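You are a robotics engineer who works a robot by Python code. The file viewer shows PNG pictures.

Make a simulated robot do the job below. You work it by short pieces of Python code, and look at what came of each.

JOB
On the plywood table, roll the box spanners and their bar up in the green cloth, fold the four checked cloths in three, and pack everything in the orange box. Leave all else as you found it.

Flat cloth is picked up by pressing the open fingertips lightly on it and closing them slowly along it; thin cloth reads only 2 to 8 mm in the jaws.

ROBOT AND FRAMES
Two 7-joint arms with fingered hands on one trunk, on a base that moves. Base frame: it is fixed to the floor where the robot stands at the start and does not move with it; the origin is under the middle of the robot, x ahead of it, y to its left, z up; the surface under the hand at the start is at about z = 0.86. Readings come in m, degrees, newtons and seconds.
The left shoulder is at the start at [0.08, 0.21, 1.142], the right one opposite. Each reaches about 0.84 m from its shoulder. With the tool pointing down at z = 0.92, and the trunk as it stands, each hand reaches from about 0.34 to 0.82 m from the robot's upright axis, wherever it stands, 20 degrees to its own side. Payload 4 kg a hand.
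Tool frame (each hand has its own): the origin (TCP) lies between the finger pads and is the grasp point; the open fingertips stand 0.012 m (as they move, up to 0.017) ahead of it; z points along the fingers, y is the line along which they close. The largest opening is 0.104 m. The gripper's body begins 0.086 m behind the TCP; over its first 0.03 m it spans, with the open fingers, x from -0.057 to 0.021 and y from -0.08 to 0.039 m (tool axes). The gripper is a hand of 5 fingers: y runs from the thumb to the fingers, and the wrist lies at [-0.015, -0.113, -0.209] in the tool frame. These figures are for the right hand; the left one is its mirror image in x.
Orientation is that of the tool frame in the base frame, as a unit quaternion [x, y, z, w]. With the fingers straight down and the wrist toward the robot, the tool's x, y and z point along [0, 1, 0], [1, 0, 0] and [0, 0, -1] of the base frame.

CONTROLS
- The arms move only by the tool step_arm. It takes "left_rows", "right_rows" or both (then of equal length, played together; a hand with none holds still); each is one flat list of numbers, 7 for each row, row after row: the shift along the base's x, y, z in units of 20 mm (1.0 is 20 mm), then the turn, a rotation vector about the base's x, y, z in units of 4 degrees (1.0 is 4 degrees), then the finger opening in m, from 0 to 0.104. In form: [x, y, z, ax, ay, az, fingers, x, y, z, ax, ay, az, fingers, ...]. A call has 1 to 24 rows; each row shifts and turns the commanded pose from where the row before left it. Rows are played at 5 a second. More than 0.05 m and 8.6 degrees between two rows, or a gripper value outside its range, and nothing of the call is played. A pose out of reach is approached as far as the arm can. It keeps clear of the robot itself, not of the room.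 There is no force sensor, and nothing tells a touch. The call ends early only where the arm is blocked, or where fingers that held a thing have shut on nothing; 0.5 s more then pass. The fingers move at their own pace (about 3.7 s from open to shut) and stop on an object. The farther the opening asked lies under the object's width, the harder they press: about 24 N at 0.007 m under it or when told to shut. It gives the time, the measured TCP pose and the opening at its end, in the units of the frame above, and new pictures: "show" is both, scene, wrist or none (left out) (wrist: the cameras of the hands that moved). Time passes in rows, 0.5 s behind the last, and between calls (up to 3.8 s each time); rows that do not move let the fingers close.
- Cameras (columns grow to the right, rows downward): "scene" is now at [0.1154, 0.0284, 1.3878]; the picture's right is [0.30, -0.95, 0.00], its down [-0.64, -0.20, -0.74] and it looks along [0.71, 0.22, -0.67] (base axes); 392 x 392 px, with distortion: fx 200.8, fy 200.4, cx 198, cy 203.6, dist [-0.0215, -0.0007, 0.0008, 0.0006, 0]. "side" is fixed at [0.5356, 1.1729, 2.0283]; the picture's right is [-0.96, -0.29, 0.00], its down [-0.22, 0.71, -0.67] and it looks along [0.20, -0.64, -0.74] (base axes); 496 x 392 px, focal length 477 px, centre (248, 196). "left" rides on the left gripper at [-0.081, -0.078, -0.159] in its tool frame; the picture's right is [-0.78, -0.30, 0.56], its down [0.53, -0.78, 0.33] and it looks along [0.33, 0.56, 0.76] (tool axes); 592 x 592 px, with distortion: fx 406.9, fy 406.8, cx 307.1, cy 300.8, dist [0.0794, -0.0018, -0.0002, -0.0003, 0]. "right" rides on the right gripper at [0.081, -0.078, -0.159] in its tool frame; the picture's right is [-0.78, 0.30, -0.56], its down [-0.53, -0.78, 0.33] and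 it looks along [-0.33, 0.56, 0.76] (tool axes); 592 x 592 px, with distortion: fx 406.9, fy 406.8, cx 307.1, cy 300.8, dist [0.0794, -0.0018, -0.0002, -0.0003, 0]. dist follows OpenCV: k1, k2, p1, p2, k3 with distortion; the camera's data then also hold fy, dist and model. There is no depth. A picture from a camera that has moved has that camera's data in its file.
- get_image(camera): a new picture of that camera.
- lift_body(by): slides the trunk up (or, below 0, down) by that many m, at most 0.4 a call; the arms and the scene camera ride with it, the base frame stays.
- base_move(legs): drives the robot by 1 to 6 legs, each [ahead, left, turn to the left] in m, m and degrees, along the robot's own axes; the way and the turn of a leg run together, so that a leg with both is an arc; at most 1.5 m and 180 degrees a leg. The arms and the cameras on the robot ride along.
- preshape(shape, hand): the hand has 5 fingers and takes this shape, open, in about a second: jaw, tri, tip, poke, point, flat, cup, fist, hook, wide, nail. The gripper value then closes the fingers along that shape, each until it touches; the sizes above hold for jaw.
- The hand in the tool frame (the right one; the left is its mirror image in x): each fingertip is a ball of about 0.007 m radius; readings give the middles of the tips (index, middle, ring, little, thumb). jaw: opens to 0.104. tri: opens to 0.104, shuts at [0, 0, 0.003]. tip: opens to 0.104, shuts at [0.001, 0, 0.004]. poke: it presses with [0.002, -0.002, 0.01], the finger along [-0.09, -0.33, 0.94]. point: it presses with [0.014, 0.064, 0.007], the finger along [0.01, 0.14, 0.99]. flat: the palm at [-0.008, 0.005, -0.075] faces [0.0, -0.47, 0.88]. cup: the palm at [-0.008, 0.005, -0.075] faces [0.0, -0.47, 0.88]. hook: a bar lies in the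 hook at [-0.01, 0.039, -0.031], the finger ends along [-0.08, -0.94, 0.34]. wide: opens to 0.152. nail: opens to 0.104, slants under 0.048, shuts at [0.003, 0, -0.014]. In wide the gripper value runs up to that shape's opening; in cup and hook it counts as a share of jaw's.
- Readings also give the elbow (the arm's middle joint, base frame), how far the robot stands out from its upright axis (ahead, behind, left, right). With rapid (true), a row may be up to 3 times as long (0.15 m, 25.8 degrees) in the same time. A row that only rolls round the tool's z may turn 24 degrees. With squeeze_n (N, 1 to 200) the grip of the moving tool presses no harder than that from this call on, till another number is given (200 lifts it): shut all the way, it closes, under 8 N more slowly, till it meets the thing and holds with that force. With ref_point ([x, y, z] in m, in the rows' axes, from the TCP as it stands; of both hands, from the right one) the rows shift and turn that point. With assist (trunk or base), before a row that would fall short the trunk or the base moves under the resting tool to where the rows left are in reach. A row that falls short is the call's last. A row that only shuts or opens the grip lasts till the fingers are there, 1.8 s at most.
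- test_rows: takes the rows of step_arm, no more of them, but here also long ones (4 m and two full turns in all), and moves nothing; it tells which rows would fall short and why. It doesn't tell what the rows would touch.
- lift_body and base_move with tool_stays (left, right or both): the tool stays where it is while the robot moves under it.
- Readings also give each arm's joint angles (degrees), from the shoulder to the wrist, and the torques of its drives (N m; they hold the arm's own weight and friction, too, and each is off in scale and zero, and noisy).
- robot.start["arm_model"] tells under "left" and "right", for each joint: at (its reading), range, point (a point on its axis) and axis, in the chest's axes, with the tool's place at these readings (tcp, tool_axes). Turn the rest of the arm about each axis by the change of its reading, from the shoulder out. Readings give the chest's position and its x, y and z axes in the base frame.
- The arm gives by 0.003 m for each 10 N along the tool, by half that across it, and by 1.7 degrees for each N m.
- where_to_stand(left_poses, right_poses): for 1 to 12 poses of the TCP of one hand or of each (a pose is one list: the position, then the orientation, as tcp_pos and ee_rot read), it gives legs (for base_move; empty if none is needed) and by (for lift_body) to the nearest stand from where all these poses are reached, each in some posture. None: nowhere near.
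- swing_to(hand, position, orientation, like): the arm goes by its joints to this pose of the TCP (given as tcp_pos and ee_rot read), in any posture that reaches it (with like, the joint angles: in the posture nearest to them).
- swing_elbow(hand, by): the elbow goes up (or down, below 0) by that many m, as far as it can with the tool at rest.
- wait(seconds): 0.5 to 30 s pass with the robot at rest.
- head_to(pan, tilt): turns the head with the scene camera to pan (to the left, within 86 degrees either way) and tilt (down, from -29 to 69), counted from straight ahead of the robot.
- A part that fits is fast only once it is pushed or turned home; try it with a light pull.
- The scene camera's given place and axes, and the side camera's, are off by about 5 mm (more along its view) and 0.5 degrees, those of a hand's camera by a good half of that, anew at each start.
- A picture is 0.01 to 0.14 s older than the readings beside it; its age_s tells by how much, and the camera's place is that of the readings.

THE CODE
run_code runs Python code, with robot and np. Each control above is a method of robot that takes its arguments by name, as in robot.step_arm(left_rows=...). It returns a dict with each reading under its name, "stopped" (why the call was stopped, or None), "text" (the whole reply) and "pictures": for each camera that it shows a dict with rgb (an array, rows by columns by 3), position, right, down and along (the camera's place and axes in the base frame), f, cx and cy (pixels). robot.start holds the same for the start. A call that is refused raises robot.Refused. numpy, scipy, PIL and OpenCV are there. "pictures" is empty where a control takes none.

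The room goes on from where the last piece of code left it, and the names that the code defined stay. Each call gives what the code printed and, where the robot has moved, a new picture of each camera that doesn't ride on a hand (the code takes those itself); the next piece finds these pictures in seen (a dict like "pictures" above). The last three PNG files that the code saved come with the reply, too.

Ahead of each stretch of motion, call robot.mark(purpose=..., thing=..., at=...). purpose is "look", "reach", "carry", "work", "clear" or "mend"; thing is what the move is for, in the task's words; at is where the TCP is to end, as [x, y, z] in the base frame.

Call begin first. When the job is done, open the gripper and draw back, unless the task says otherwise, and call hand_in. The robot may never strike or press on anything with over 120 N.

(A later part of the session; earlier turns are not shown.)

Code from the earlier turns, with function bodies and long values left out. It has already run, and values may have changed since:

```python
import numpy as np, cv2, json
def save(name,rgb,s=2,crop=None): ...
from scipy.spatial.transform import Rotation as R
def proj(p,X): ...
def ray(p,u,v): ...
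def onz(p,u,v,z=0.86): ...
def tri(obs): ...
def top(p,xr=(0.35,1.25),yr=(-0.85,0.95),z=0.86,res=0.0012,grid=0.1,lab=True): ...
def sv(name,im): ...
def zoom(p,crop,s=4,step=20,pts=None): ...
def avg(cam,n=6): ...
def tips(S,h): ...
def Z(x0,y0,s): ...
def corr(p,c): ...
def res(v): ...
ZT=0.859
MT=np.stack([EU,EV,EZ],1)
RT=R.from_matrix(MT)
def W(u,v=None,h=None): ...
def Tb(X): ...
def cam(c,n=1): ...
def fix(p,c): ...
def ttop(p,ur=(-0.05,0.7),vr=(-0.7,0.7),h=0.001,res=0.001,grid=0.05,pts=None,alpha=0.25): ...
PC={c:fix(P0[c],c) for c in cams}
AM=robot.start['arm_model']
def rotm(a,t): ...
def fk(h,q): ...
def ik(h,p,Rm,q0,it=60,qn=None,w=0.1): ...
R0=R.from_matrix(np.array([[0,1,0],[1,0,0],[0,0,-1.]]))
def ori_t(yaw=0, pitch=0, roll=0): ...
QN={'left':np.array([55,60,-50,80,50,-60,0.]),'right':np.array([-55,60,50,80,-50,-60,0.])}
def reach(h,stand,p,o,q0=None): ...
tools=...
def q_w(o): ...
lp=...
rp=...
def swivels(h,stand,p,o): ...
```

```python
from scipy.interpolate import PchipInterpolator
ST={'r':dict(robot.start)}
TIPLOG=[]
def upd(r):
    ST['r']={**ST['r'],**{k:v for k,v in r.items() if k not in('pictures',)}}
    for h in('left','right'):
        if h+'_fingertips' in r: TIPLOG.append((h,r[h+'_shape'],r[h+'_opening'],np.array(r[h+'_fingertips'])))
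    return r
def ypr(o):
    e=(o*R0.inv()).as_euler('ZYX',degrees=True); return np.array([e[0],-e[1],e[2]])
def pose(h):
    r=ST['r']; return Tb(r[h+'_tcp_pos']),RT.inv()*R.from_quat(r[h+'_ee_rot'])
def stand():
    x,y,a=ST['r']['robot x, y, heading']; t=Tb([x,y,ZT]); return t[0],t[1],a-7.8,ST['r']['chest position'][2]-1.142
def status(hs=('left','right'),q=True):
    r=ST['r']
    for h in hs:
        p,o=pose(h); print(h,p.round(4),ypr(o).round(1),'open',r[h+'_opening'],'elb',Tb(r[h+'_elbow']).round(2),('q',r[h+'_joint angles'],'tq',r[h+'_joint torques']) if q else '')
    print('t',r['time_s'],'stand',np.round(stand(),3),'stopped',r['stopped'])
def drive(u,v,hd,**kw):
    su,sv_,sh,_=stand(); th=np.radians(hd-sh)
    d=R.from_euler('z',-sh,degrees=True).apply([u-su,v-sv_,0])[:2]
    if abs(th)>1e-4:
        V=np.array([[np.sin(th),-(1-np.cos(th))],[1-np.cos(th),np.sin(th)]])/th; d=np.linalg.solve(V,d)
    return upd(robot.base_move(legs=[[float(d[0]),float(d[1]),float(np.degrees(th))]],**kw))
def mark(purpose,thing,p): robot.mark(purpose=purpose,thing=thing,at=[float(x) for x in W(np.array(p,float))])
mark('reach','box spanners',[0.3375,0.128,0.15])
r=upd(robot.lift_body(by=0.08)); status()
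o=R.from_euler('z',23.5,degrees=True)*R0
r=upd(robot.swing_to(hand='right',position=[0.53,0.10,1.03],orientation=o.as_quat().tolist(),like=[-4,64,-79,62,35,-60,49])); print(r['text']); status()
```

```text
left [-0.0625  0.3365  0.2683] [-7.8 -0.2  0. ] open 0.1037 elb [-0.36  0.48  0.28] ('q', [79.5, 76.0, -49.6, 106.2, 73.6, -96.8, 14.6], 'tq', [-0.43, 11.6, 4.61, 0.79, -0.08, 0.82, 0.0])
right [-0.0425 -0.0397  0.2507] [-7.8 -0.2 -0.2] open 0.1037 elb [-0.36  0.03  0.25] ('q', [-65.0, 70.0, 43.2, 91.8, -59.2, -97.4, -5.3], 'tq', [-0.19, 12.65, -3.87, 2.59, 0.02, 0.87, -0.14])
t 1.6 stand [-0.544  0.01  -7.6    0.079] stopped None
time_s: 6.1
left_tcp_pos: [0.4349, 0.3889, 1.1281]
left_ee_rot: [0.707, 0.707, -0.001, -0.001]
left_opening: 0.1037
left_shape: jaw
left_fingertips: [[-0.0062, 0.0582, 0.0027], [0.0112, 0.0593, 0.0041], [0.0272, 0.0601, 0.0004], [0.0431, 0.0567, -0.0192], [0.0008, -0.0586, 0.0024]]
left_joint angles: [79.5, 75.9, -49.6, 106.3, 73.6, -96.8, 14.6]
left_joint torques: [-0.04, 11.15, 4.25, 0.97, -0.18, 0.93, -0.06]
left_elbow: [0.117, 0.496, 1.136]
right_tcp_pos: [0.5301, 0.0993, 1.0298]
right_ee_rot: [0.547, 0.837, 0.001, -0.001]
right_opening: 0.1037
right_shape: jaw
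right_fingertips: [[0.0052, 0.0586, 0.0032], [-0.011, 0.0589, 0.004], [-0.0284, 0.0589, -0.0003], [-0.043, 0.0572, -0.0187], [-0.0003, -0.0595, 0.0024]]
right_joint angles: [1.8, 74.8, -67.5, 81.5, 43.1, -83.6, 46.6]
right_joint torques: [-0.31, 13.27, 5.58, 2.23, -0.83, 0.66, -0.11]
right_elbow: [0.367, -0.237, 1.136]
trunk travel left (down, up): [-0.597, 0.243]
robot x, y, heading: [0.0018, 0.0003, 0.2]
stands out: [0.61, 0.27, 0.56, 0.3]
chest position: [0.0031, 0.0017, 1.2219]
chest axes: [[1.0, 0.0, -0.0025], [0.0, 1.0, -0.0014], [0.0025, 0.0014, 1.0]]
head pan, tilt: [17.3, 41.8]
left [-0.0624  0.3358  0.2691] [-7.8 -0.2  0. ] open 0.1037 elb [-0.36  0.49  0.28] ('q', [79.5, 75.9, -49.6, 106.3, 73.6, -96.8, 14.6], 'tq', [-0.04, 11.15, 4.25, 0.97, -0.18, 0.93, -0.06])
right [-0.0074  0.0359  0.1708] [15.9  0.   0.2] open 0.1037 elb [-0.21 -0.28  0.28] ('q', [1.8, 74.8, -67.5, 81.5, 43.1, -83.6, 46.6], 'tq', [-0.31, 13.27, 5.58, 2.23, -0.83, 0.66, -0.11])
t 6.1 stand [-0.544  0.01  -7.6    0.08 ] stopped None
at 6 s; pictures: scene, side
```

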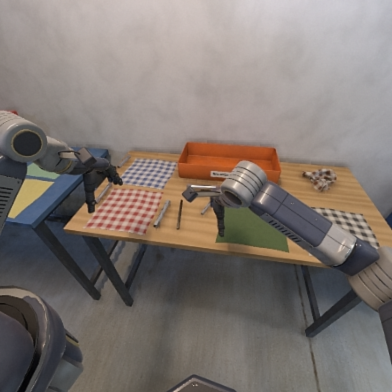

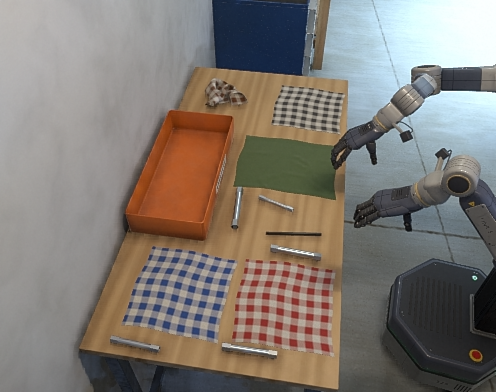

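```python
PR1=cam('right',2)
r=drive(-0.23,0.2,-20); status()
pr=cam('right',2); pl=cam('left',2)
sv('a.png',np.hstack([pl['rgb'],pr['rgb']]))
sv('b.png',np.hstack([ttop(pr,ur=(0,0.45),vr=(-0.25,0.35),h=0.012,res=0.0008),ttop(PR1,ur=(0,0.45),vr=(-0.25,0.35),h=0.012,res=0.0008)]))
```

```text
left [0.3056 0.4217 0.2688] [-19.7  -0.2  -0.1] open 0.1037 elb [0.04 0.63 0.28] ('q', [79.5, 75.9, -49.6, 106.3, 73.7, -96.8, 14.6], 'tq', [0.4, 11.58, 4.51, 1.27, -0.11, 0.83, 0.0])
right [0.298  0.1179 0.1711] [4.  0.  0.2] open 0.1037 elb [ 0.03 -0.14  0.28] ('q', [1.6, 74.8, -67.4, 81.3, 43.1, -83.6, 46.5], 'tq', [-0.21, 13.22, 5.41, 2.85, -0.92, 0.52, -0.04])
t 9.0 stand [ -0.236   0.199 -19.8     0.08 ] stopped None
at 9 s; pictures: scene, side, a.png, b.png
```

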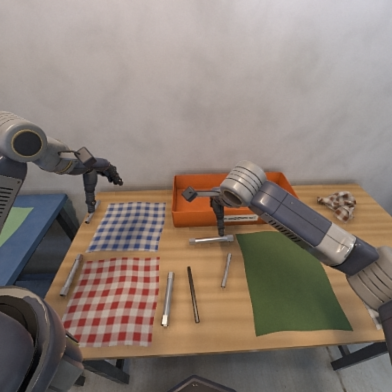

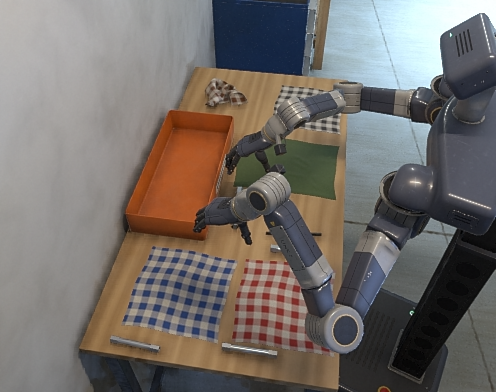

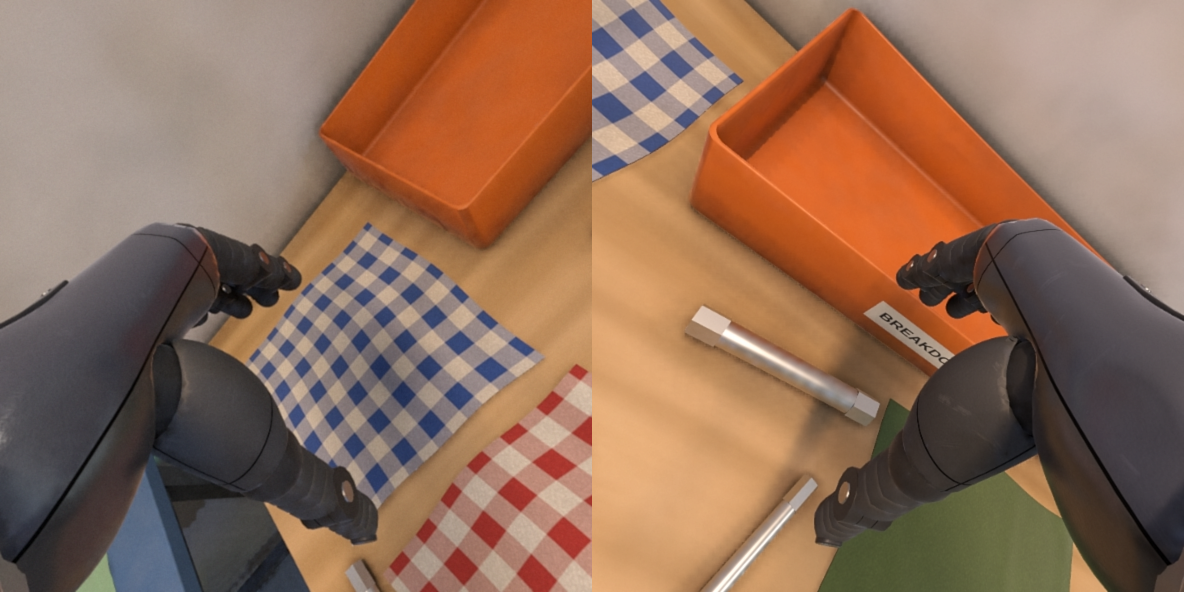

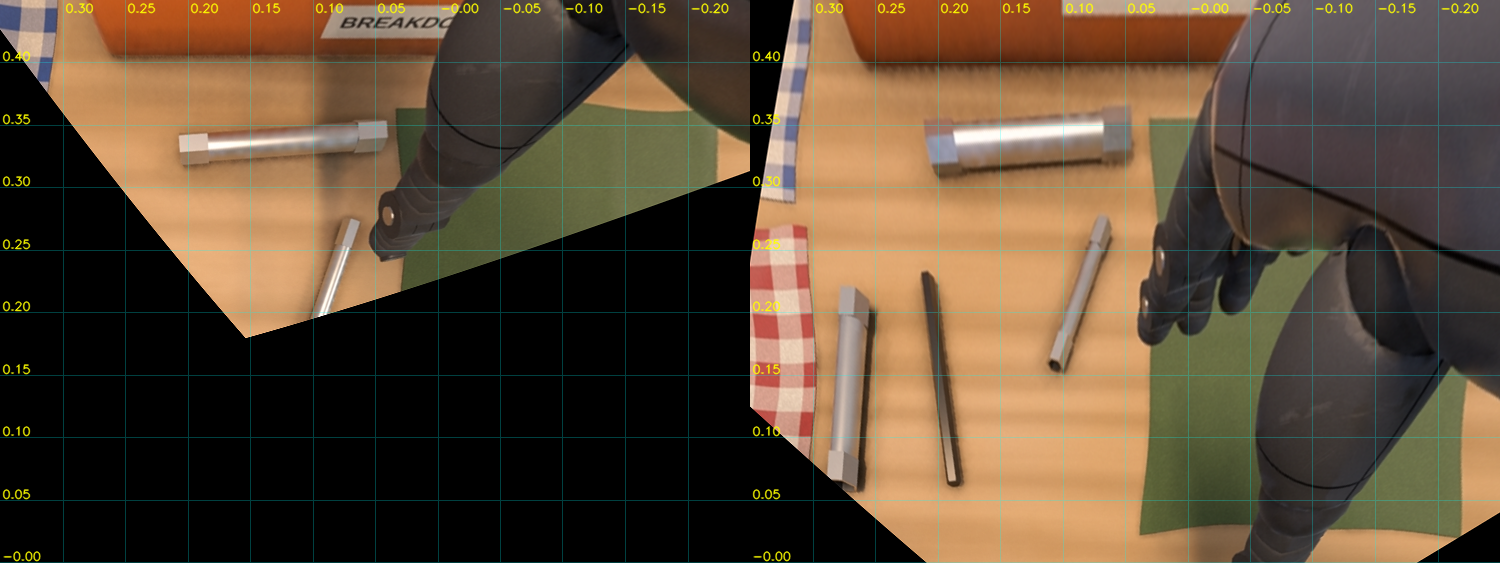

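```python
CMD={}
def sync(hs=('left','right')):
    for h in hs:
        p,o=pose(h); CMD[h]=np.r_[p,ypr(o),min(ST['r'][h+'_opening'],0.104)]
sync()
for h in CMD: CMD[h][6]=0.104
def K(n,p=None,o=None,g=None): return (n,p,o,g)
def path(h,keys):
    """keys: (rows, pos, (yaw,pitch,roll), opening); None keeps / is passed through"""
    c=CMD[h]; ts=np.cumsum([0]+[k[0] for k in keys]); N=int(ts[-1]); out=np.zeros((N+1,7)); tt=np.arange(N+1)
    for sl,idx in((slice(0,3),1),(slice(3,6),2)):
        T_=[0];V=[c[sl]]
        for t,k in zip(ts[1:],keys):
            if isinstance(k[idx],str): continue
            T_.append(t); V.append(V[-1] if k[idx] is None else np.array(k[idx],float))
        if T_[-1]<N: T_.append(N);V.append(V[-1])
        f=PchipInterpolator([-1.0]+T_+[N+1.0],[V[0]]+V+[V[-1]],axis=0)
        lin=np.stack([np.interp(tt,T_,np.array(V)[:,i]) for i in range(3)],1)
        out[:,sl]=0.7*f(tt)+0.3*lin
    g=c[6]; out[0,6]=g
    for i,k in enumerate(keys):
        a,b=int(ts[i]),int(ts[i+1])
        if k[3] is None: out[a+1:b+1,6]=g
        elif isinstance(k[3],tuple): out[a+1:b+1,6]=np.linspace(g,k[3][0],b-a+1)[1:]; g=k[3][0]
        else: g=k[3]; out[a+1:b+1,6]=g
    return out
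def torows(pa):
    rows=[]
    for a,b in zip(pa[:-1],pa[1:]):
        d=(b[:3]-a[:3])@MT.T; rv=np.degrees((RT*ori_t(*b[3:6])*(RT*ori_t(*a[3:6])).inv()).as_rotvec())
        rows.append(np.r_[d/0.02,rv/4,b[6]])
    return np.array(rows)
def plan(left=None,right=None):
    pa={h:path(h,k) for h,k in(('left',left),('right',right)) if k}
    N=max(len(p) for p in pa.values())
    for h in pa: pa[h]=np.vstack([pa[h]]+[pa[h][-1:]]*(N-len(pa[h])))
    return pa
def test(left=None,right=None):
    pa=plan(left,right); rw={h:torows(p) for h,p in pa.items()}
    for h in rw: print(h,'rows',len(rw[h]),'max step',(np.linalg.norm(rw[h][:,:3],axis=1).max()*0.02).round(3),(np.linalg.norm(rw[h][:,3:6],axis=1).max()*4).round(1))
    if len(next(iter(rw.values())))>24:
        n=len(next(iter(pa.values()))); ii=np.unique(np.linspace(0,n-1,25).round().astype(int)); rw={h:torows(p[ii]) for h,p in pa.items()}
    t=robot.test_rows(**{h+'_rows':[float(x) for x in rw[h].ravel()] for h in rw}); print(t['text'])
def run(pa,show=None,**kw):
    rw={h:torows(p) for h,p in pa.items()}
    for h in rw:
        s,a=np.linalg.norm(rw[h][:,:3],axis=1).max()*0.02,np.linalg.norm(rw[h][:,3:6],axis=1).max()*4
        if not kw.get('rapid'): assert s<0.0499 and a<8.59,(h,s,a)
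    N=len(next(iter(rw.values()))); nc=-(-N//24); cuts=np.linspace(0,N,nc+1).round().astype(int)
    for a,b in zip(cuts[:-1],cuts[1:]):
        r=upd(robot.step_arm(**{h+'_rows':[float(x) for x in rw[h][a:b].ravel()] for h in rw},**({'show':show} if show and b==N else {}),**kw))
        for h in pa: CMD[h]=pa[h][b].copy()
        if r['stopped']:
            print('STOPPED',r['stopped']); break
    for h in pa:
        p,o=pose(h); e=p-CMD[h][:3]; er=np.degrees((o*ori_t(*CMD[h][3:6]).inv()).magnitude())
        print(h,'at',p.round(4),ypr(o).round(1),'err mm',(e*1000).round(1),'deg %.1f'%er,'open',r[h+'_opening'],'q',np.round(r[h+'_joint angles']).astype(int).tolist(),'elb',Tb(r[h+'_elbow']).round(2))
    return r
def go(left=None,right=None,**kw): return run(plan(left,right),**kw)
X='x'
test(right=[K(5,(0.334,0.125,0.09),(4,0,0),0.05),K(5,(0.336,0.125,0.013)),K(3,(0.33,0.11,0.06)),K(8,(0.195,-0.097,0.015),(0,0,0)),K(3,(0.17,-0.097,0.022),(0,30,0))])
test(left=[K(8,(0.2265,0.5955,0.1),(-90,0,0),0.05),K(3,(0.2265,0.5955,0.013)),K(3,(0.2265,0.5955,0.1))])
st=stand()
for pt in (0,20,30): print(pt,swivels('left',st,[0.145,-0.097,0.022],ori_t(0,pt)))
```

```text
right rows 24 max step 0.04 13.1
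every row is in reach
right fingertips at the last pose, as now bent (base frame): [[0.774, 0.004, 0.907], [0.778, -0.012, 0.907], [0.778, -0.029, 0.91], [0.769, -0.046, 0.926], [0.674, -0.015, 0.85]]
left rows 14 max step 0.04 11.7
every row is in reach
left fingertips at the last pose, as now bent (base frame): [[0.687, 0.626, 0.957], [0.704, 0.628, 0.956], [0.72, 0.629, 0.96], [0.735, 0.634, 0.979], [0.677, 0.743, 0.958]]
0 [([-22, 63, -76, 65, 24, -98, 101], [0.12, 0.21, 0.22]), ([-25, 56, -63, 65, 11, -100, 94], [0.09, 0.21, 0.19])]
20 [([-29, 59, -82, 63, 6, -104, 108], [0.09, 0.19, 0.21]), ([-31, 53, -70, 63, -7, -104, 101], [0.07, 0.2, 0.18])]
30 [([-33, 58, -86, 59, -1, -106, 112], [0.08, 0.18, 0.2]), ([-34, 52, -74, 59, -14, -105, 106], [0.06, 0.19, 0.17])]
at 9 s; pictures: scene, side
```

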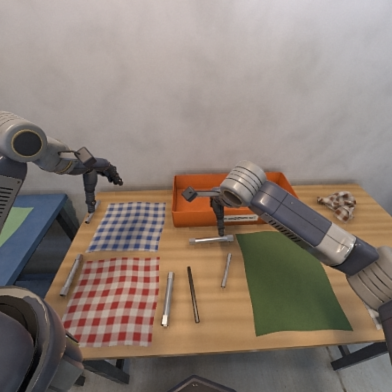

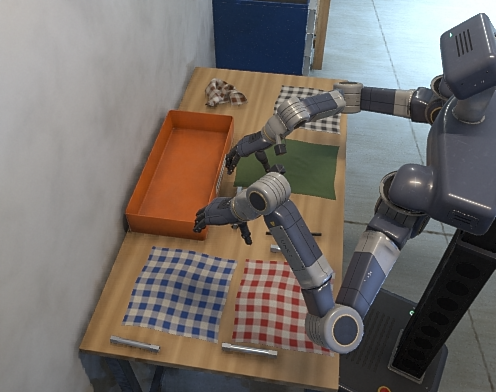

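```python
mark('reach','box spanners',[0.336,0.125,0.045])
r=go(right=[K(7,(0.322,0.123,0.10),(4,0,0),0.05),K(5,(0.336,0.125,0.045))],
     left=[K(12,(0.2265,0.5955,0.07),(-90,0,0),0.046)])
print(r['right_fingertips'],r['left_fingertips'])
pr2=cam('right',2); pl2=cam('left',2)
sv('a.png',np.hstack([pl2['rgb'],pr2['rgb']]))
sv('b.png',np.hstack([ttop(pl2,ur=(0.1,0.4),vr=(0.45,0.7),h=0.01,res=0.0004,pts=[CMD['left']]),ttop(pr2,ur=(0.2,0.5),vr=(0.0,0.3),h=0.012,res=0.0004,pts=[CMD['right']])]))
```

```text
left at [0.2264 0.5953 0.0705] [-90.1   0.1  -0. ] err mm [-0.1 -0.2  0.5] deg 0.2 open 0.0462 q [95, 60, -60, 68, 88, -112, -99] elb [-0.04  0.62  0.21]
right at [0.3354 0.1246 0.0449] [4.  0.  0.2] err mm [-0.6 -0.4 -0.1] deg 0.2 open 0.0498 q [-2, 64, -74, 67, 35, -66, 45] elb [ 0.02 -0.12  0.23]
[[0.0067, 0.0318, 0.0037], [-0.0114, 0.0324, 0.0032], [-0.0263, 0.0327, 0.0001], [-0.0411, 0.0348, -0.011], [0.0008, -0.0314, 0.0029]] [[-0.0061, 0.0293, 0.0048], [0.0105, 0.0307, 0.0034], [0.0266, 0.0305, 0.0], [0.0418, 0.033, -0.0122], [-0.0001, -0.031, 0.003]]
Traceback (most recent call last):
  File "code14", line 8, in <module>
    sv('b.png',np.hstack([ttop(pl2,ur=(0.1,0.4),vr=(0.45,0.7),h=0.01,res=0.0004,pts=[CMD['left']]),ttop(pr2,ur=(0.2,0.5),vr=(0.0,0.3),h=0.012,res=0.0004,pts=[CMD['right']])]))
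               ~~~~~~~~~^^^^^^^^^^^^^^^^^^^^^^^^^^^^^^^^^^^^^^^^^^^^^^^^^^^^^^^^^^^^^^^^^^^^^^^^^^^^^^^^^^^^^^^^^^^^^^^^^^^^^^^^^^^^^^^^^^^^^^^^^^^^^^^^^^^^^^^^^^^^^^^^^^^^^^
ValueError: all the input array dimensions except for the concatenation axis must match exactly, but along dimension 0, the array at index 0 has size 751 and the array at index 1 has size 750
at 12 s; pictures: scene, side, a.png
```

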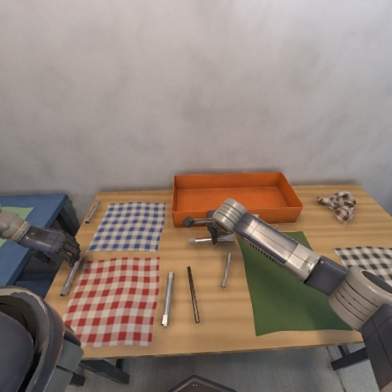

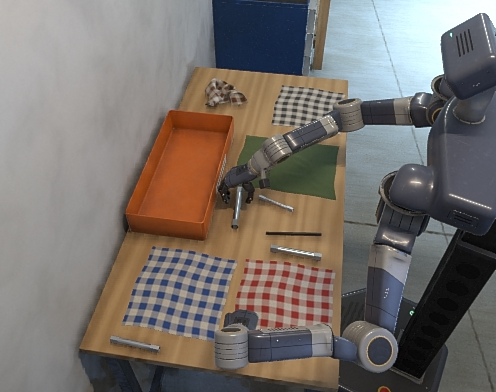

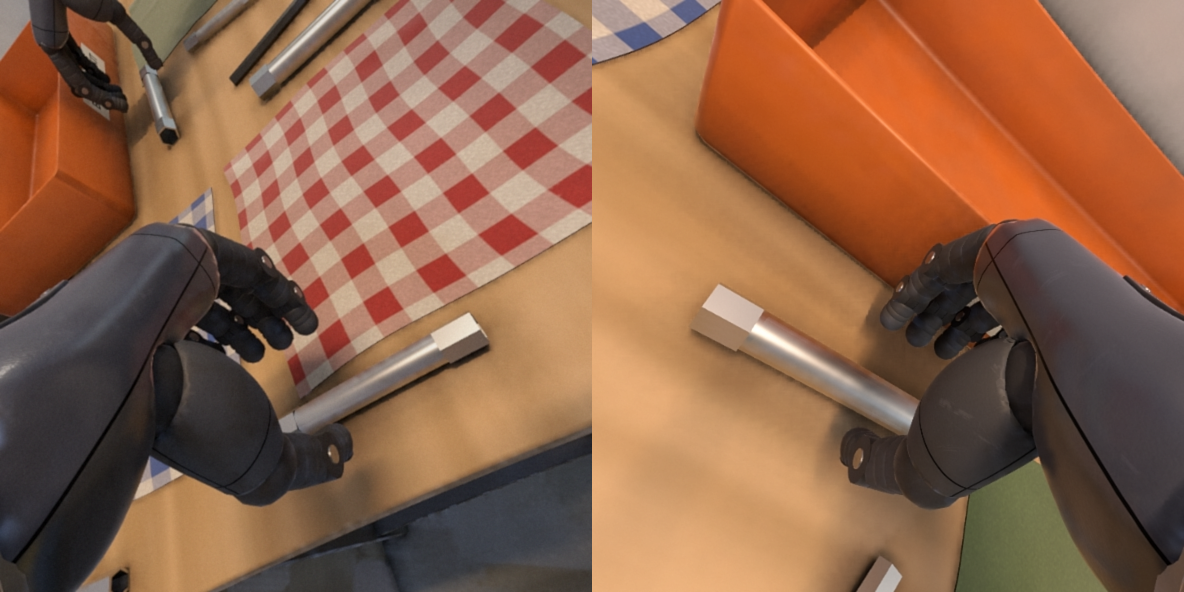

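```python
def hs(ims):
    H=max(i.shape[0] for i in ims); return np.hstack([np.pad(i,((0,H-i.shape[0]),(0,4),(0,0))) for i in ims])
def vs(ims):
    Wd=max(i.shape[1] for i in ims); return np.vstack([np.pad(i,((0,4),(0,Wd-i.shape[1]),(0,0))) for i in ims])
sv('b.png',hs([ttop(pl2,ur=(0.1,0.4),vr=(0.45,0.7),h=0.01,res=0.0004,pts=[CMD['left']]),ttop(pr2,ur=(0.2,0.5),vr=(0.0,0.3),h=0.012,res=0.0004,pts=[CMD['right']])]))
# table height from the checks of the red / blue cloth seen in two left-camera views
def ncc_h(pa,pb,ur,vr,hs_,res=0.001):
    out=[]
    for h in hs_:
        a=cv2.cvtColor(ttop(pa,ur,vr,h,res,0),cv2.COLOR_RGB2GRAY).astype(np.float32); b=cv2.cvtColor(ttop(pb,ur,vr,h,res,0),cv2.COLOR_RGB2GRAY).astype(np.float32)
        m=8; c=cv2.matchTemplate(a,b[m:-m,m:-m],cv2.TM_CCOEFF_NORMED); j,i=np.unravel_index(c.argmax(),c.shape)
        out.append((round(h,4),round(float(c[m,m]),3),round(float(c.max()),3),(j-m,i-m)))
    return out
for x in ncc_h(pl2,pl,(0.2,0.29),(0.33,0.52),np.arange(-0.006,0.009,0.002),0.0007): print(x)
print()
for x in ncc_h(pl2,PC['left'],(0.06,0.29),(0.3,0.37),np.arange(-0.006,0.009,0.002),0.0007): print(x)
```

```text
(np.float64(-0.006), 0.037, 0.148, (np.int64(-1), np.int64(8)))
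(np.float64(-0.004), 0.084, 0.191, (np.int64(0), np.int64(8)))
(np.float64(-0.002), 0.128, 0.224, (np.int64(1), np.int64(8)))
(np.float64(0.0), 0.166, 0.226, (np.int64(2), np.int64(6)))
(np.float64(0.002), 0.187, 0.223, (np.int64(3), np.int64(2)))
(np.float64(0.004), 0.167, 0.219, (np.int64(4), np.int64(-1)))
(np.float64(0.006), 0.108, 0.213, (np.int64(5), np.int64(-4)))
(np.float64(0.008), 0.051, 0.206, (np.int64(6), np.int64(-8)))

(np.float64(-0.006), -0.023, 0.422, (np.int64(8), np.int64(8)))
(np.float64(-0.004), 0.172, 0.622, (np.int64(8), np.int64(8)))
(np.float64(-0.002), 0.391, 0.798, (np.int64(6), np.int64(8)))
(np.float64(0.0), 0.632, 0.864, (np.int64(4), np.int64(6)))
(np.float64(0.002), 0.857, 0.884, (np.int64(2), np.int64(1)))
(np.float64(0.004), 0.799, 0.901, (np.int64(-1), np.int64(-4)))
(np.float64(0.006), 0.564, 0.912, (np.int64(-3), np.int64(-8)))
(np.float64(0.008), 0.339, 0.744, (np.int64(-5), np.int64(-8)))
at 12 s; pictures: b.png
```

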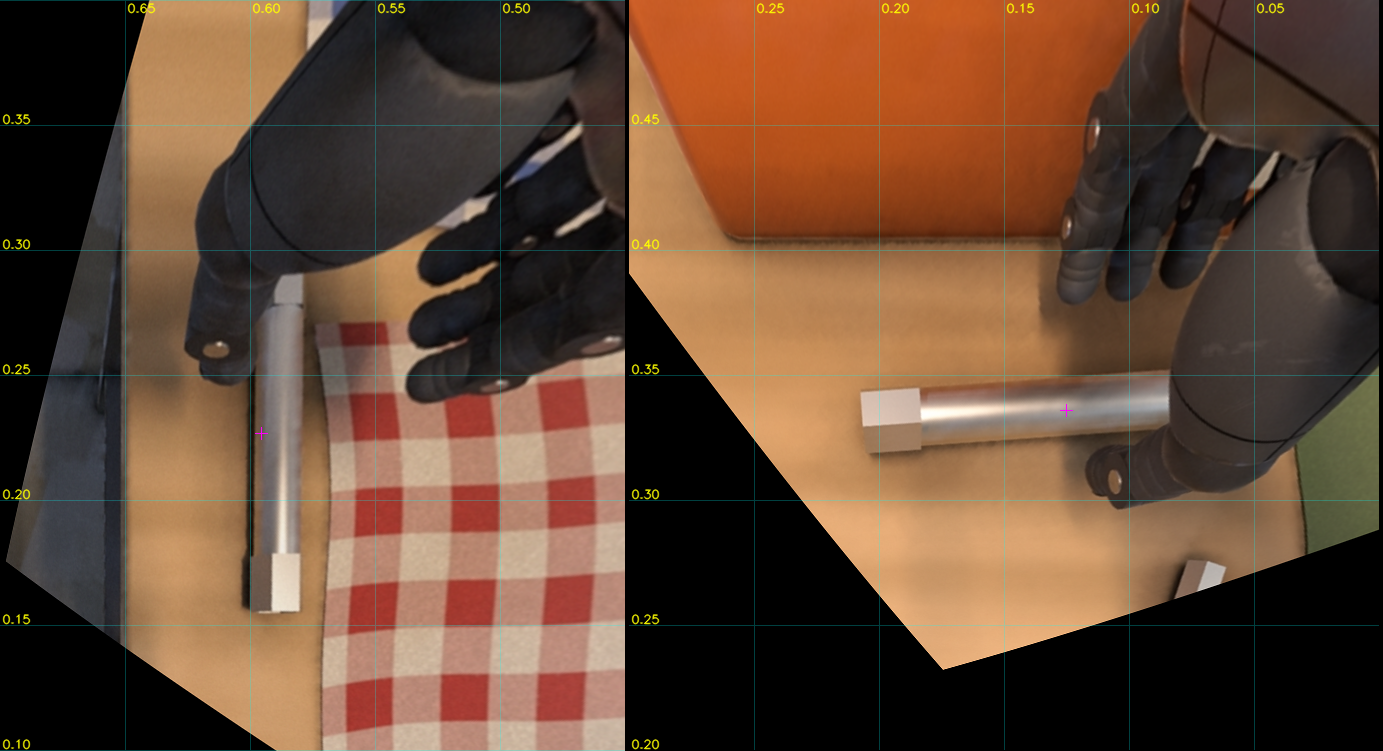

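```python
mark('reach','box spanners',[0.336,0.125,0.0145])
r=go(right=[K(4,(0.336,0.126,0.0145),None,0.04),K(6,None,None,0.008)],
     left=[K(5,(0.2255,0.5895,0.015),None,0.034),K(5,None,None,0.005)])
print(r['right_fingertips'],r['left_fingertips'])
pr2=cam('right'); pl2=cam('left')
sv('a.png',np.hstack([pl2['rgb'],pr2['rgb']]))
```

```text
left at [0.2251 0.5895 0.0161] [-90.    0.    0.1] err mm [-0.4  0.   1.1] deg 0.1 open 0.0095 q [95, 55, -64, 66, 84, -106, -104] elb [-0.05  0.61  0.19]
right at [0.336 0.126 0.014] [4.  0.  0.2] err mm [ 0.  -0.  -0.5] deg 0.2 open 0.013 q [-3, 61, -74, 64, 32, -62, 46] elb [ 0.01 -0.12  0.22]
[[0.0069, 0.0148, 0.0047], [-0.0115, 0.0146, 0.0038], [-0.0275, 0.0141, -0.0001], [-0.0432, 0.0106, -0.0127], [0.0013, -0.0152, 0.0029]] [[-0.0052, 0.0122, 0.004], [0.0104, 0.0109, 0.004], [0.0275, 0.0086, -0.0007], [0.0434, 0.0074, -0.0118], [-0.0006, -0.0139, 0.0033]]
at 15 s; pictures: scene, side, a.png
```

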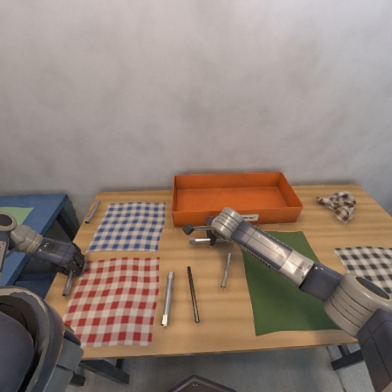

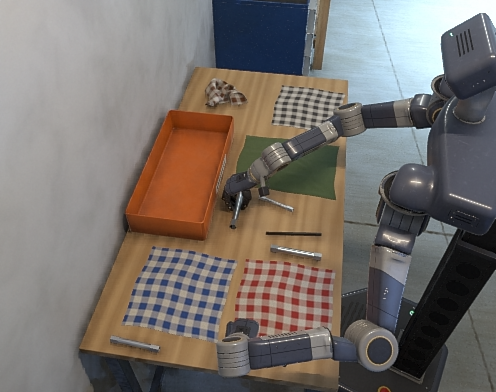

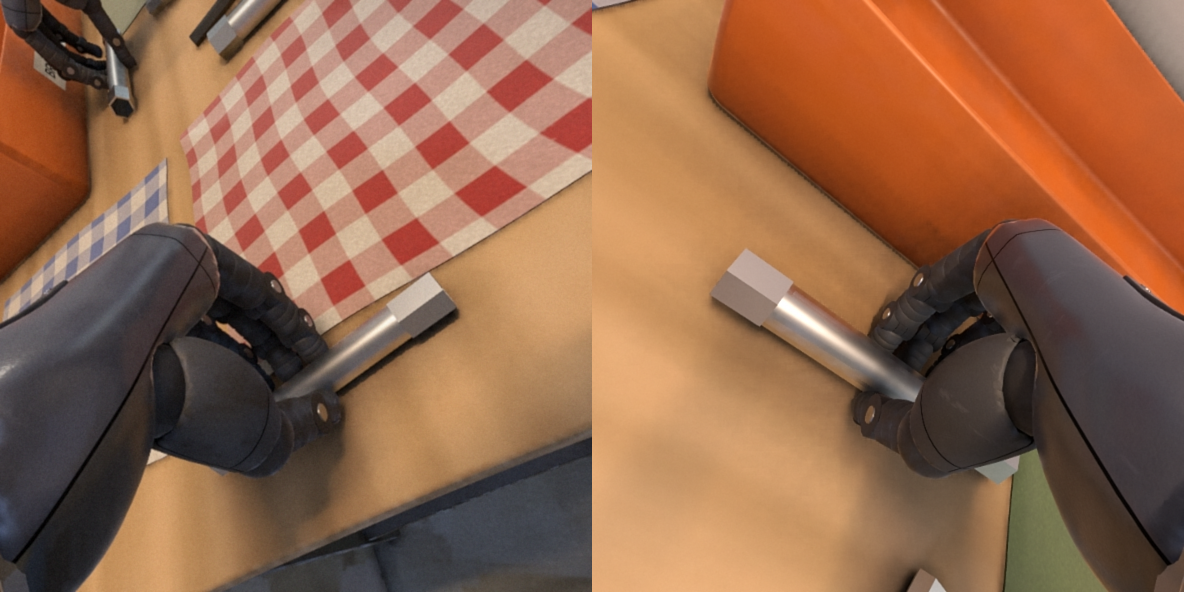

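```python
mark('carry','box spanners',[0.195,-0.097,0.03])
r=go(right=[K(3,(0.333,0.12,0.045)),K(4,(0.27,0.02,0.06),X),K(5,(0.195,-0.097,0.03),(0,0,0))],
     left=[K(3,(0.2255,0.585,0.05)),K(9,(0.25,0.46,0.11),(-45,5,0))])
print(r['right_fingertips'],r['left_fingertips'])
pr2=cam('right'); pl2=cam('left')
sv('a.png',np.hstack([pl2['rgb'],pr2['rgb']]))
```

```text
left at [0.2487 0.4597 0.1111] [-45.3   5.2   0.2] err mm [-1.3 -0.3  1.1] deg 0.4 open 0.01 q [98, 38, -53, 108, 70, -96, -40] elb [-0.07  0.55  0.12]
right at [ 0.1946 -0.0974  0.0303] [-0.1 -0.2  0.2] err mm [-0.4 -0.4  0.3] deg 0.2 open 0.0135 q [53, 52, -88, 102, 37, -66, 28] elb [-0.18 -0.25  0.18]
[[0.0068, 0.0141, 0.004], [-0.0099, 0.0151, 0.0032], [-0.0281, 0.0139, 0.0006], [-0.0432, 0.0106, -0.0127], [0.0002, -0.0161, 0.0031]] [[-0.0063, 0.0129, 0.0039], [0.0107, 0.0126, 0.0041], [0.0285, 0.0102, 0.0003], [0.0434, 0.0074, -0.0118], [-0.0002, -0.014, 0.0029]]
at 19 s; pictures: scene, side, a.png
```

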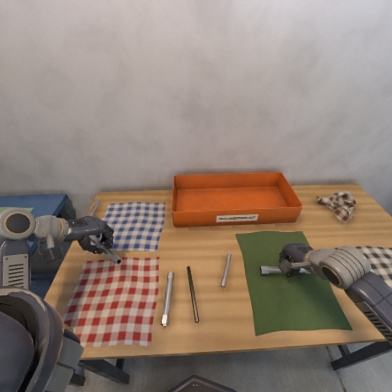

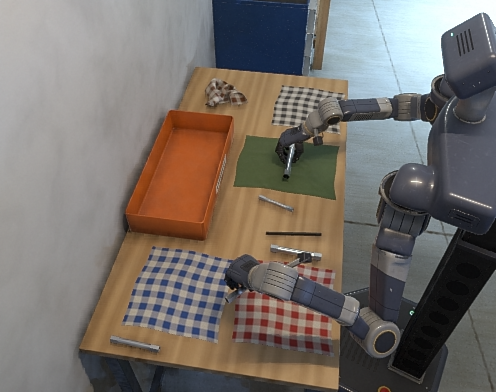

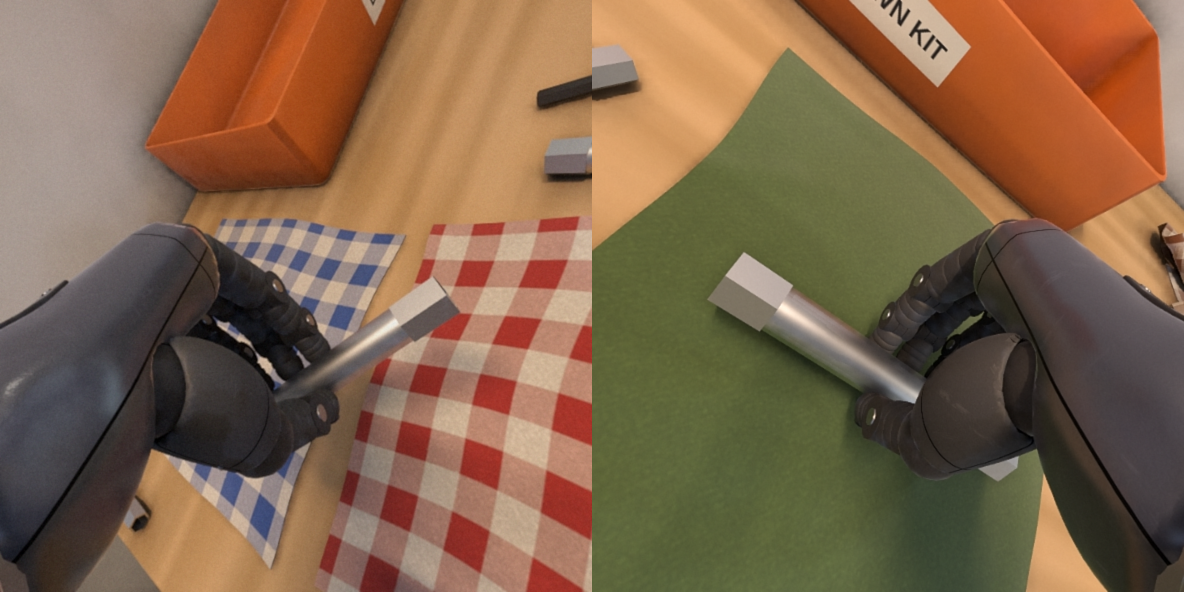

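```python
mark('carry','box spanners',[0.195,-0.097,0.0165])
r=go(right=[K(3,(0.195,-0.097,0.0165)),K(4,None,None,0.04)])
mark('reach','box spanners',[0.137,0.272,0.045])
r=go(right=[K(3,(0.193,-0.09,0.06),(3,0,0)),K(6,(0.16,0.12,0.085),X),K(6,(0.137,0.272,0.045),(86,0,0))])
pr2=cam('right')
sv('a.png',hs([pr2['rgb'],ttop(pr2,ur=(0.0,0.3),vr=(0.15,0.4),h=0.012,res=0.0005,pts=[CMD['right']])]))
```

```text
right at [ 0.1949 -0.0975  0.0169] [-0.1 -0.2  0.2] err mm [-0.1 -0.5  0.4] deg 0.2 open 0.0393 q [53, 51, -89, 101, 36, -64, 28] elb [-0.18 -0.25  0.17]
Traceback (most recent call last):
  File "code18", line 5, in <module>
    r=go(right=[K(3,(0.193,-0.09,0.06),(3,0,0)),K(6,(0.16,0.12,0.085),X),K(6,(0.137,0.272,0.045),(86,0,0))])
  File "code13", line 60, in go
    def go(left=None,right=None,**kw): return run(plan(left,right),**kw)
                                              ~~~^^^^^^^^^^^^^^^^^^^^^^^
  File "code13", line 49, in run
    if not kw.get('rapid'): assert s<0.0499 and a<8.59,(h,s,a)
                                   ^^^^^^^^^^^^^^^^^^^
AssertionError: ('right', np.float64(0.04286803086335085), np.float64(9.055956196581198))
at 22 s; pictures: scene, side
```

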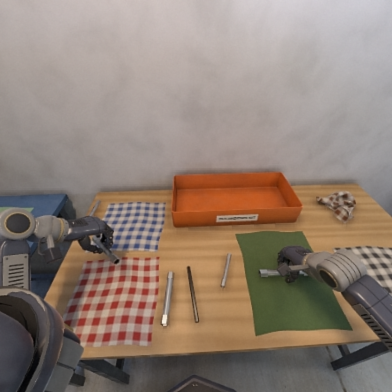

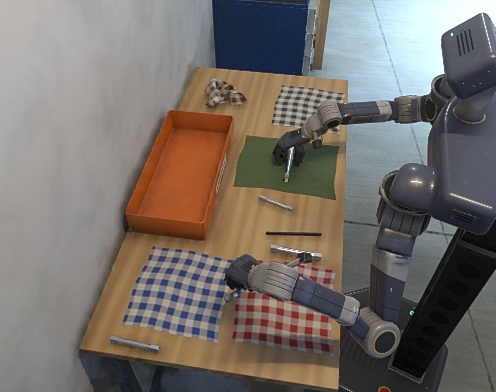

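```python
def retime(pa,smax=0.048,amax=8.2):
    need=None
    for h,p in pa.items():
        rw=torows(p); n=np.maximum(np.linalg.norm(rw[:,:3],axis=1)*0.02/smax,np.linalg.norm(rw[:,3:6],axis=1)*4/amax)
        need=n if need is None else np.maximum(need,n)
    if need.max()<=1.02: return pa
    t=np.r_[0,np.cumsum(np.maximum(need,1))]; N=int(np.ceil(t[-1])); s=np.interp(np.linspace(0,t[-1],N+1),t,np.arange(len(t)))
    out={}
    for h,p in pa.items():
        q=np.stack([np.interp(s,np.arange(len(p)),p[:,i]) for i in range(7)],1); q[:,6]=p[np.minimum(np.floor(s+0.5).astype(int),len(p)-1),6]; out[h]=q
    return out
def go(left=None,right=None,**kw):
    pa=plan(left,right)
    return run(pa if kw.get('rapid') else retime(pa),**kw)
mark('reach','box spanners',[0.137,0.272,0.045])
r=go(right=[K(3,(0.193,-0.09,0.06),(3,0,0)),K(7,(0.16,0.13,0.08),X),K(6,(0.137,0.272,0.045),(86,0,0))])
pr2=cam('right')
sv('a.png',hs([pr2['rgb'],ttop(pr2,ur=(0.0,0.3),vr=(0.15,0.4),h=0.012,res=0.0005,pts=[CMD['right']])]))
sv('b.png',ttop(cam('scene',2),ur=(0.0,0.45),vr=(-0.3,0.35),h=0.012,res=0.0007))
```

```text
right at [0.1371 0.272  0.0451] [86.   0.2  0.2] err mm [0.1 0.  0.1] deg 0.3 open 0.0393 q [-3, 63, -81, 82, 78, -60, -28] elb [ 0.02 -0.12  0.22]
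at 25 s; pictures: scene, side, a.png, b.png
```

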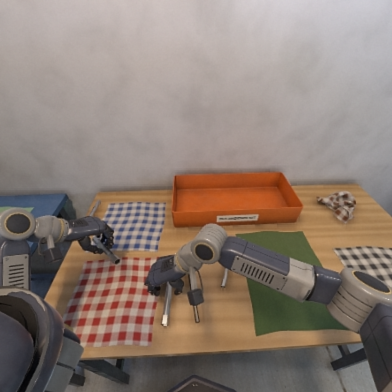

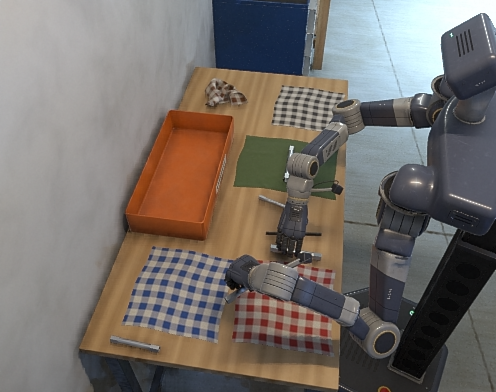

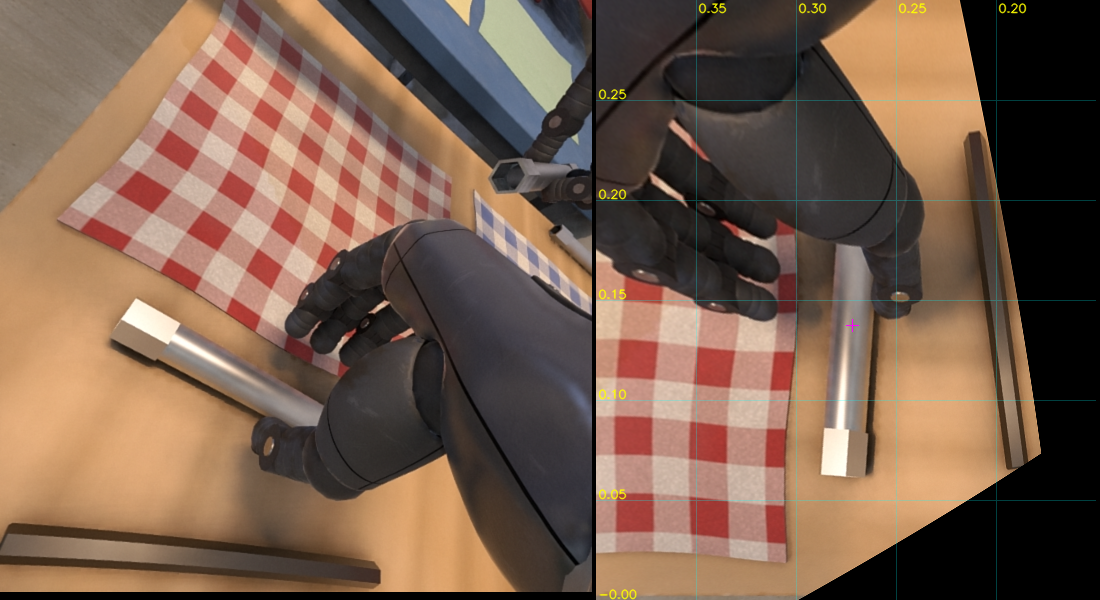

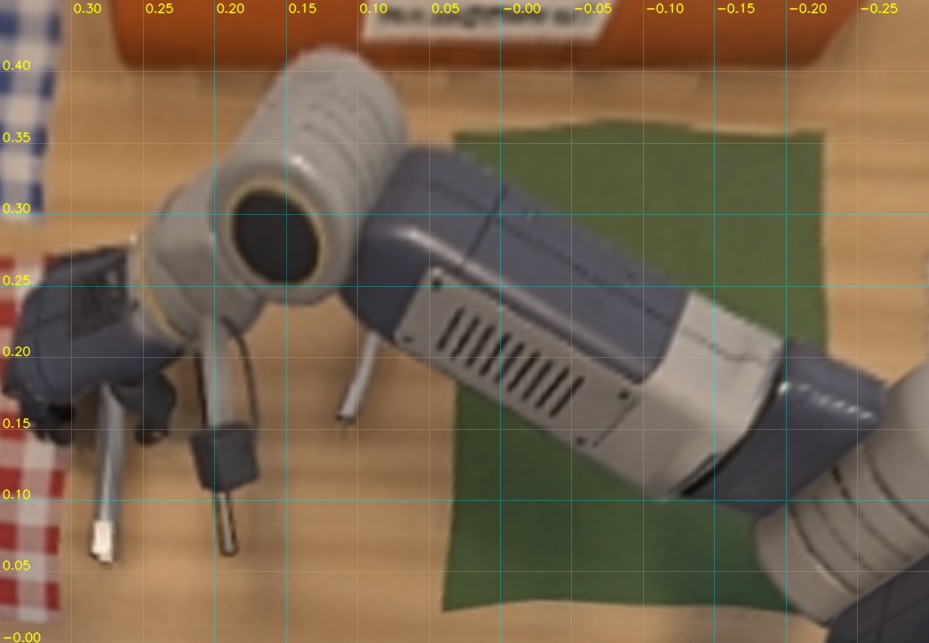

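```python
mark('reach','box spanners',[0.138,0.273,0.0142])
r=go(right=[K(4,(0.138,0.273,0.0142),(86.5,0,0),0.036),K(6,None,None,0.004)])
mark('carry','box spanners',[0.165,-0.097,0.045])
r=go(right=[K(3,(0.139,0.265,0.05),(84,0,0)),K(7,(0.15,0.06,0.075),X),K(6,(0.165,-0.097,0.045),(0,28,0))])
pr2=cam('right')
sv('a.png',hs([pr2['rgb'],ttop(pr2,ur=(0.1,0.3),vr=(-0.22,0.05),h=0.014,res=0.0004,pts=[CMD['right']])]))
sv('b.png',hs([ttop(cam('scene',2),ur=(0.0,0.4),vr=(-0.3,0.1),h=0.014,res=0.0007),ttop(cam('side',2),ur=(0.0,0.4),vr=(-0.3,0.1),h=0.014,res=0.0007)]))
```

```text
right at [0.1382 0.2732 0.0149] [86.4  0.2  0.3] err mm [0.2 0.2 0.7] deg 0.4 open 0.0115 q [-4, 60, -82, 79, 77, -58, -31] elb [ 0.01 -0.11  0.21]
right at [ 0.1655 -0.0969  0.0456] [ 0.1 27.9 -0.1] err mm [0.5 0.1 0.6] deg 0.2 open 0.0107 q [96, 34, -116, 116, 14, -34, 17] elb [-0.32 -0.17  0.12]
at 34 s; pictures: scene, side, a.png, b.png
```

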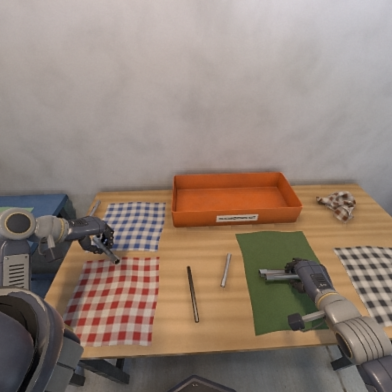

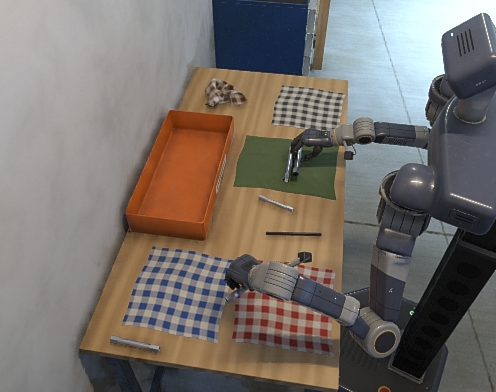

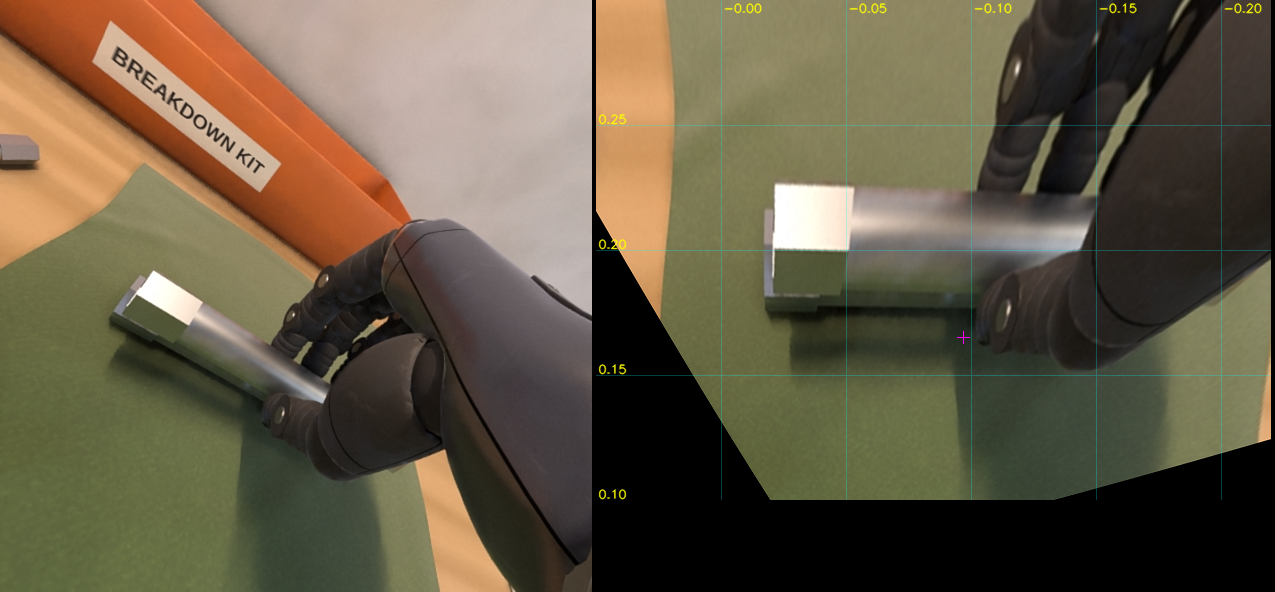

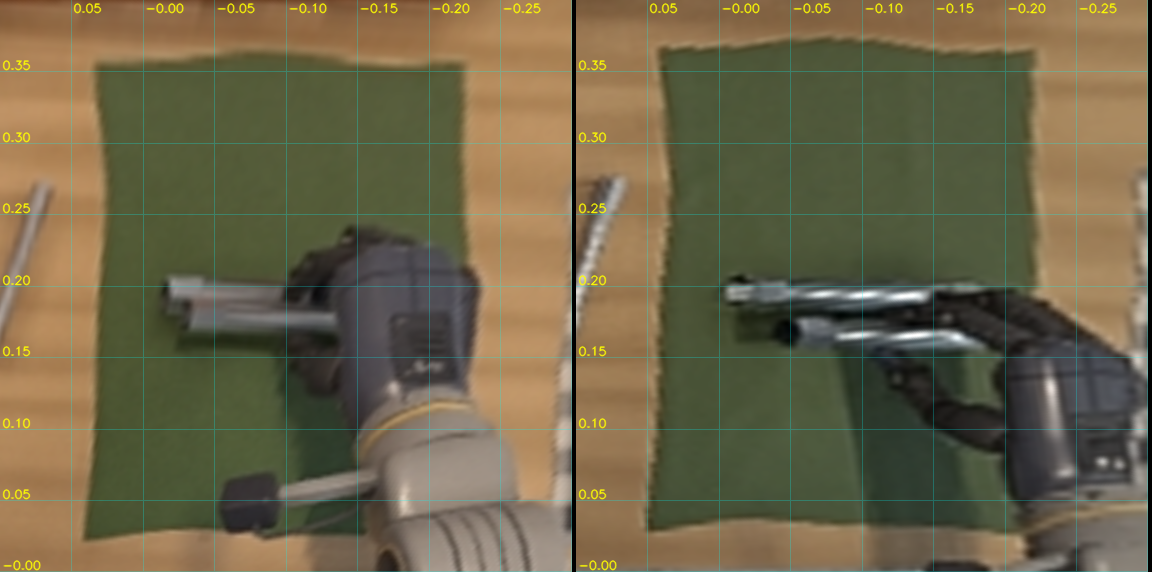

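```python
mark('carry','box spanners',[0.168,-0.097,0.0235])
r=go(right=[K(4,(0.168,-0.097,0.0235),(0,32,0)),K(4,None,None,0.03)])
pr1=cam('right')
mark('reach','box spanners',[0.218,0.0885,0.045])
r=go(right=[K(4,(0.16,-0.093,0.065),(3,25,0)),K(5,(0.19,0.01,0.08),X),K(5,(0.218,0.0885,0.045),(71,0,0))])
pr2=cam('right')
sv('a.png',hs([pr1['rgb'],ttop(pr2,ur=(0.1,0.33),vr=(-0.02,0.25),h=0.008,res=0.0004,pts=[CMD['right']])]))
sv('b.png',hs([ttop(cam('scene',2),ur=(0.0,0.4),vr=(-0.3,0.1),h=0.014,res=0.0007),ttop(cam('side',2),ur=(0.0,0.4),vr=(-0.3,0.1),h=0.014,res=0.0007)]))
```

```text
right at [ 0.1685 -0.0965  0.0245] [ 0. 32.  0.] err mm [0.5 0.5 1. ] deg 0.1 open 0.0305 q [99, 35, -124, 111, 5, -23, 26] elb [-0.33 -0.17  0.12]
right at [0.2184 0.0886 0.0446] [70.9 -0.   0. ] err mm [ 0.4  0.1 -0.4] deg 0.1 open 0.032 q [21, 75, -94, 79, 99, -53, -41] elb [-0.03 -0.23  0.29]
at 40 s; pictures: scene, side, a.png, b.png
```

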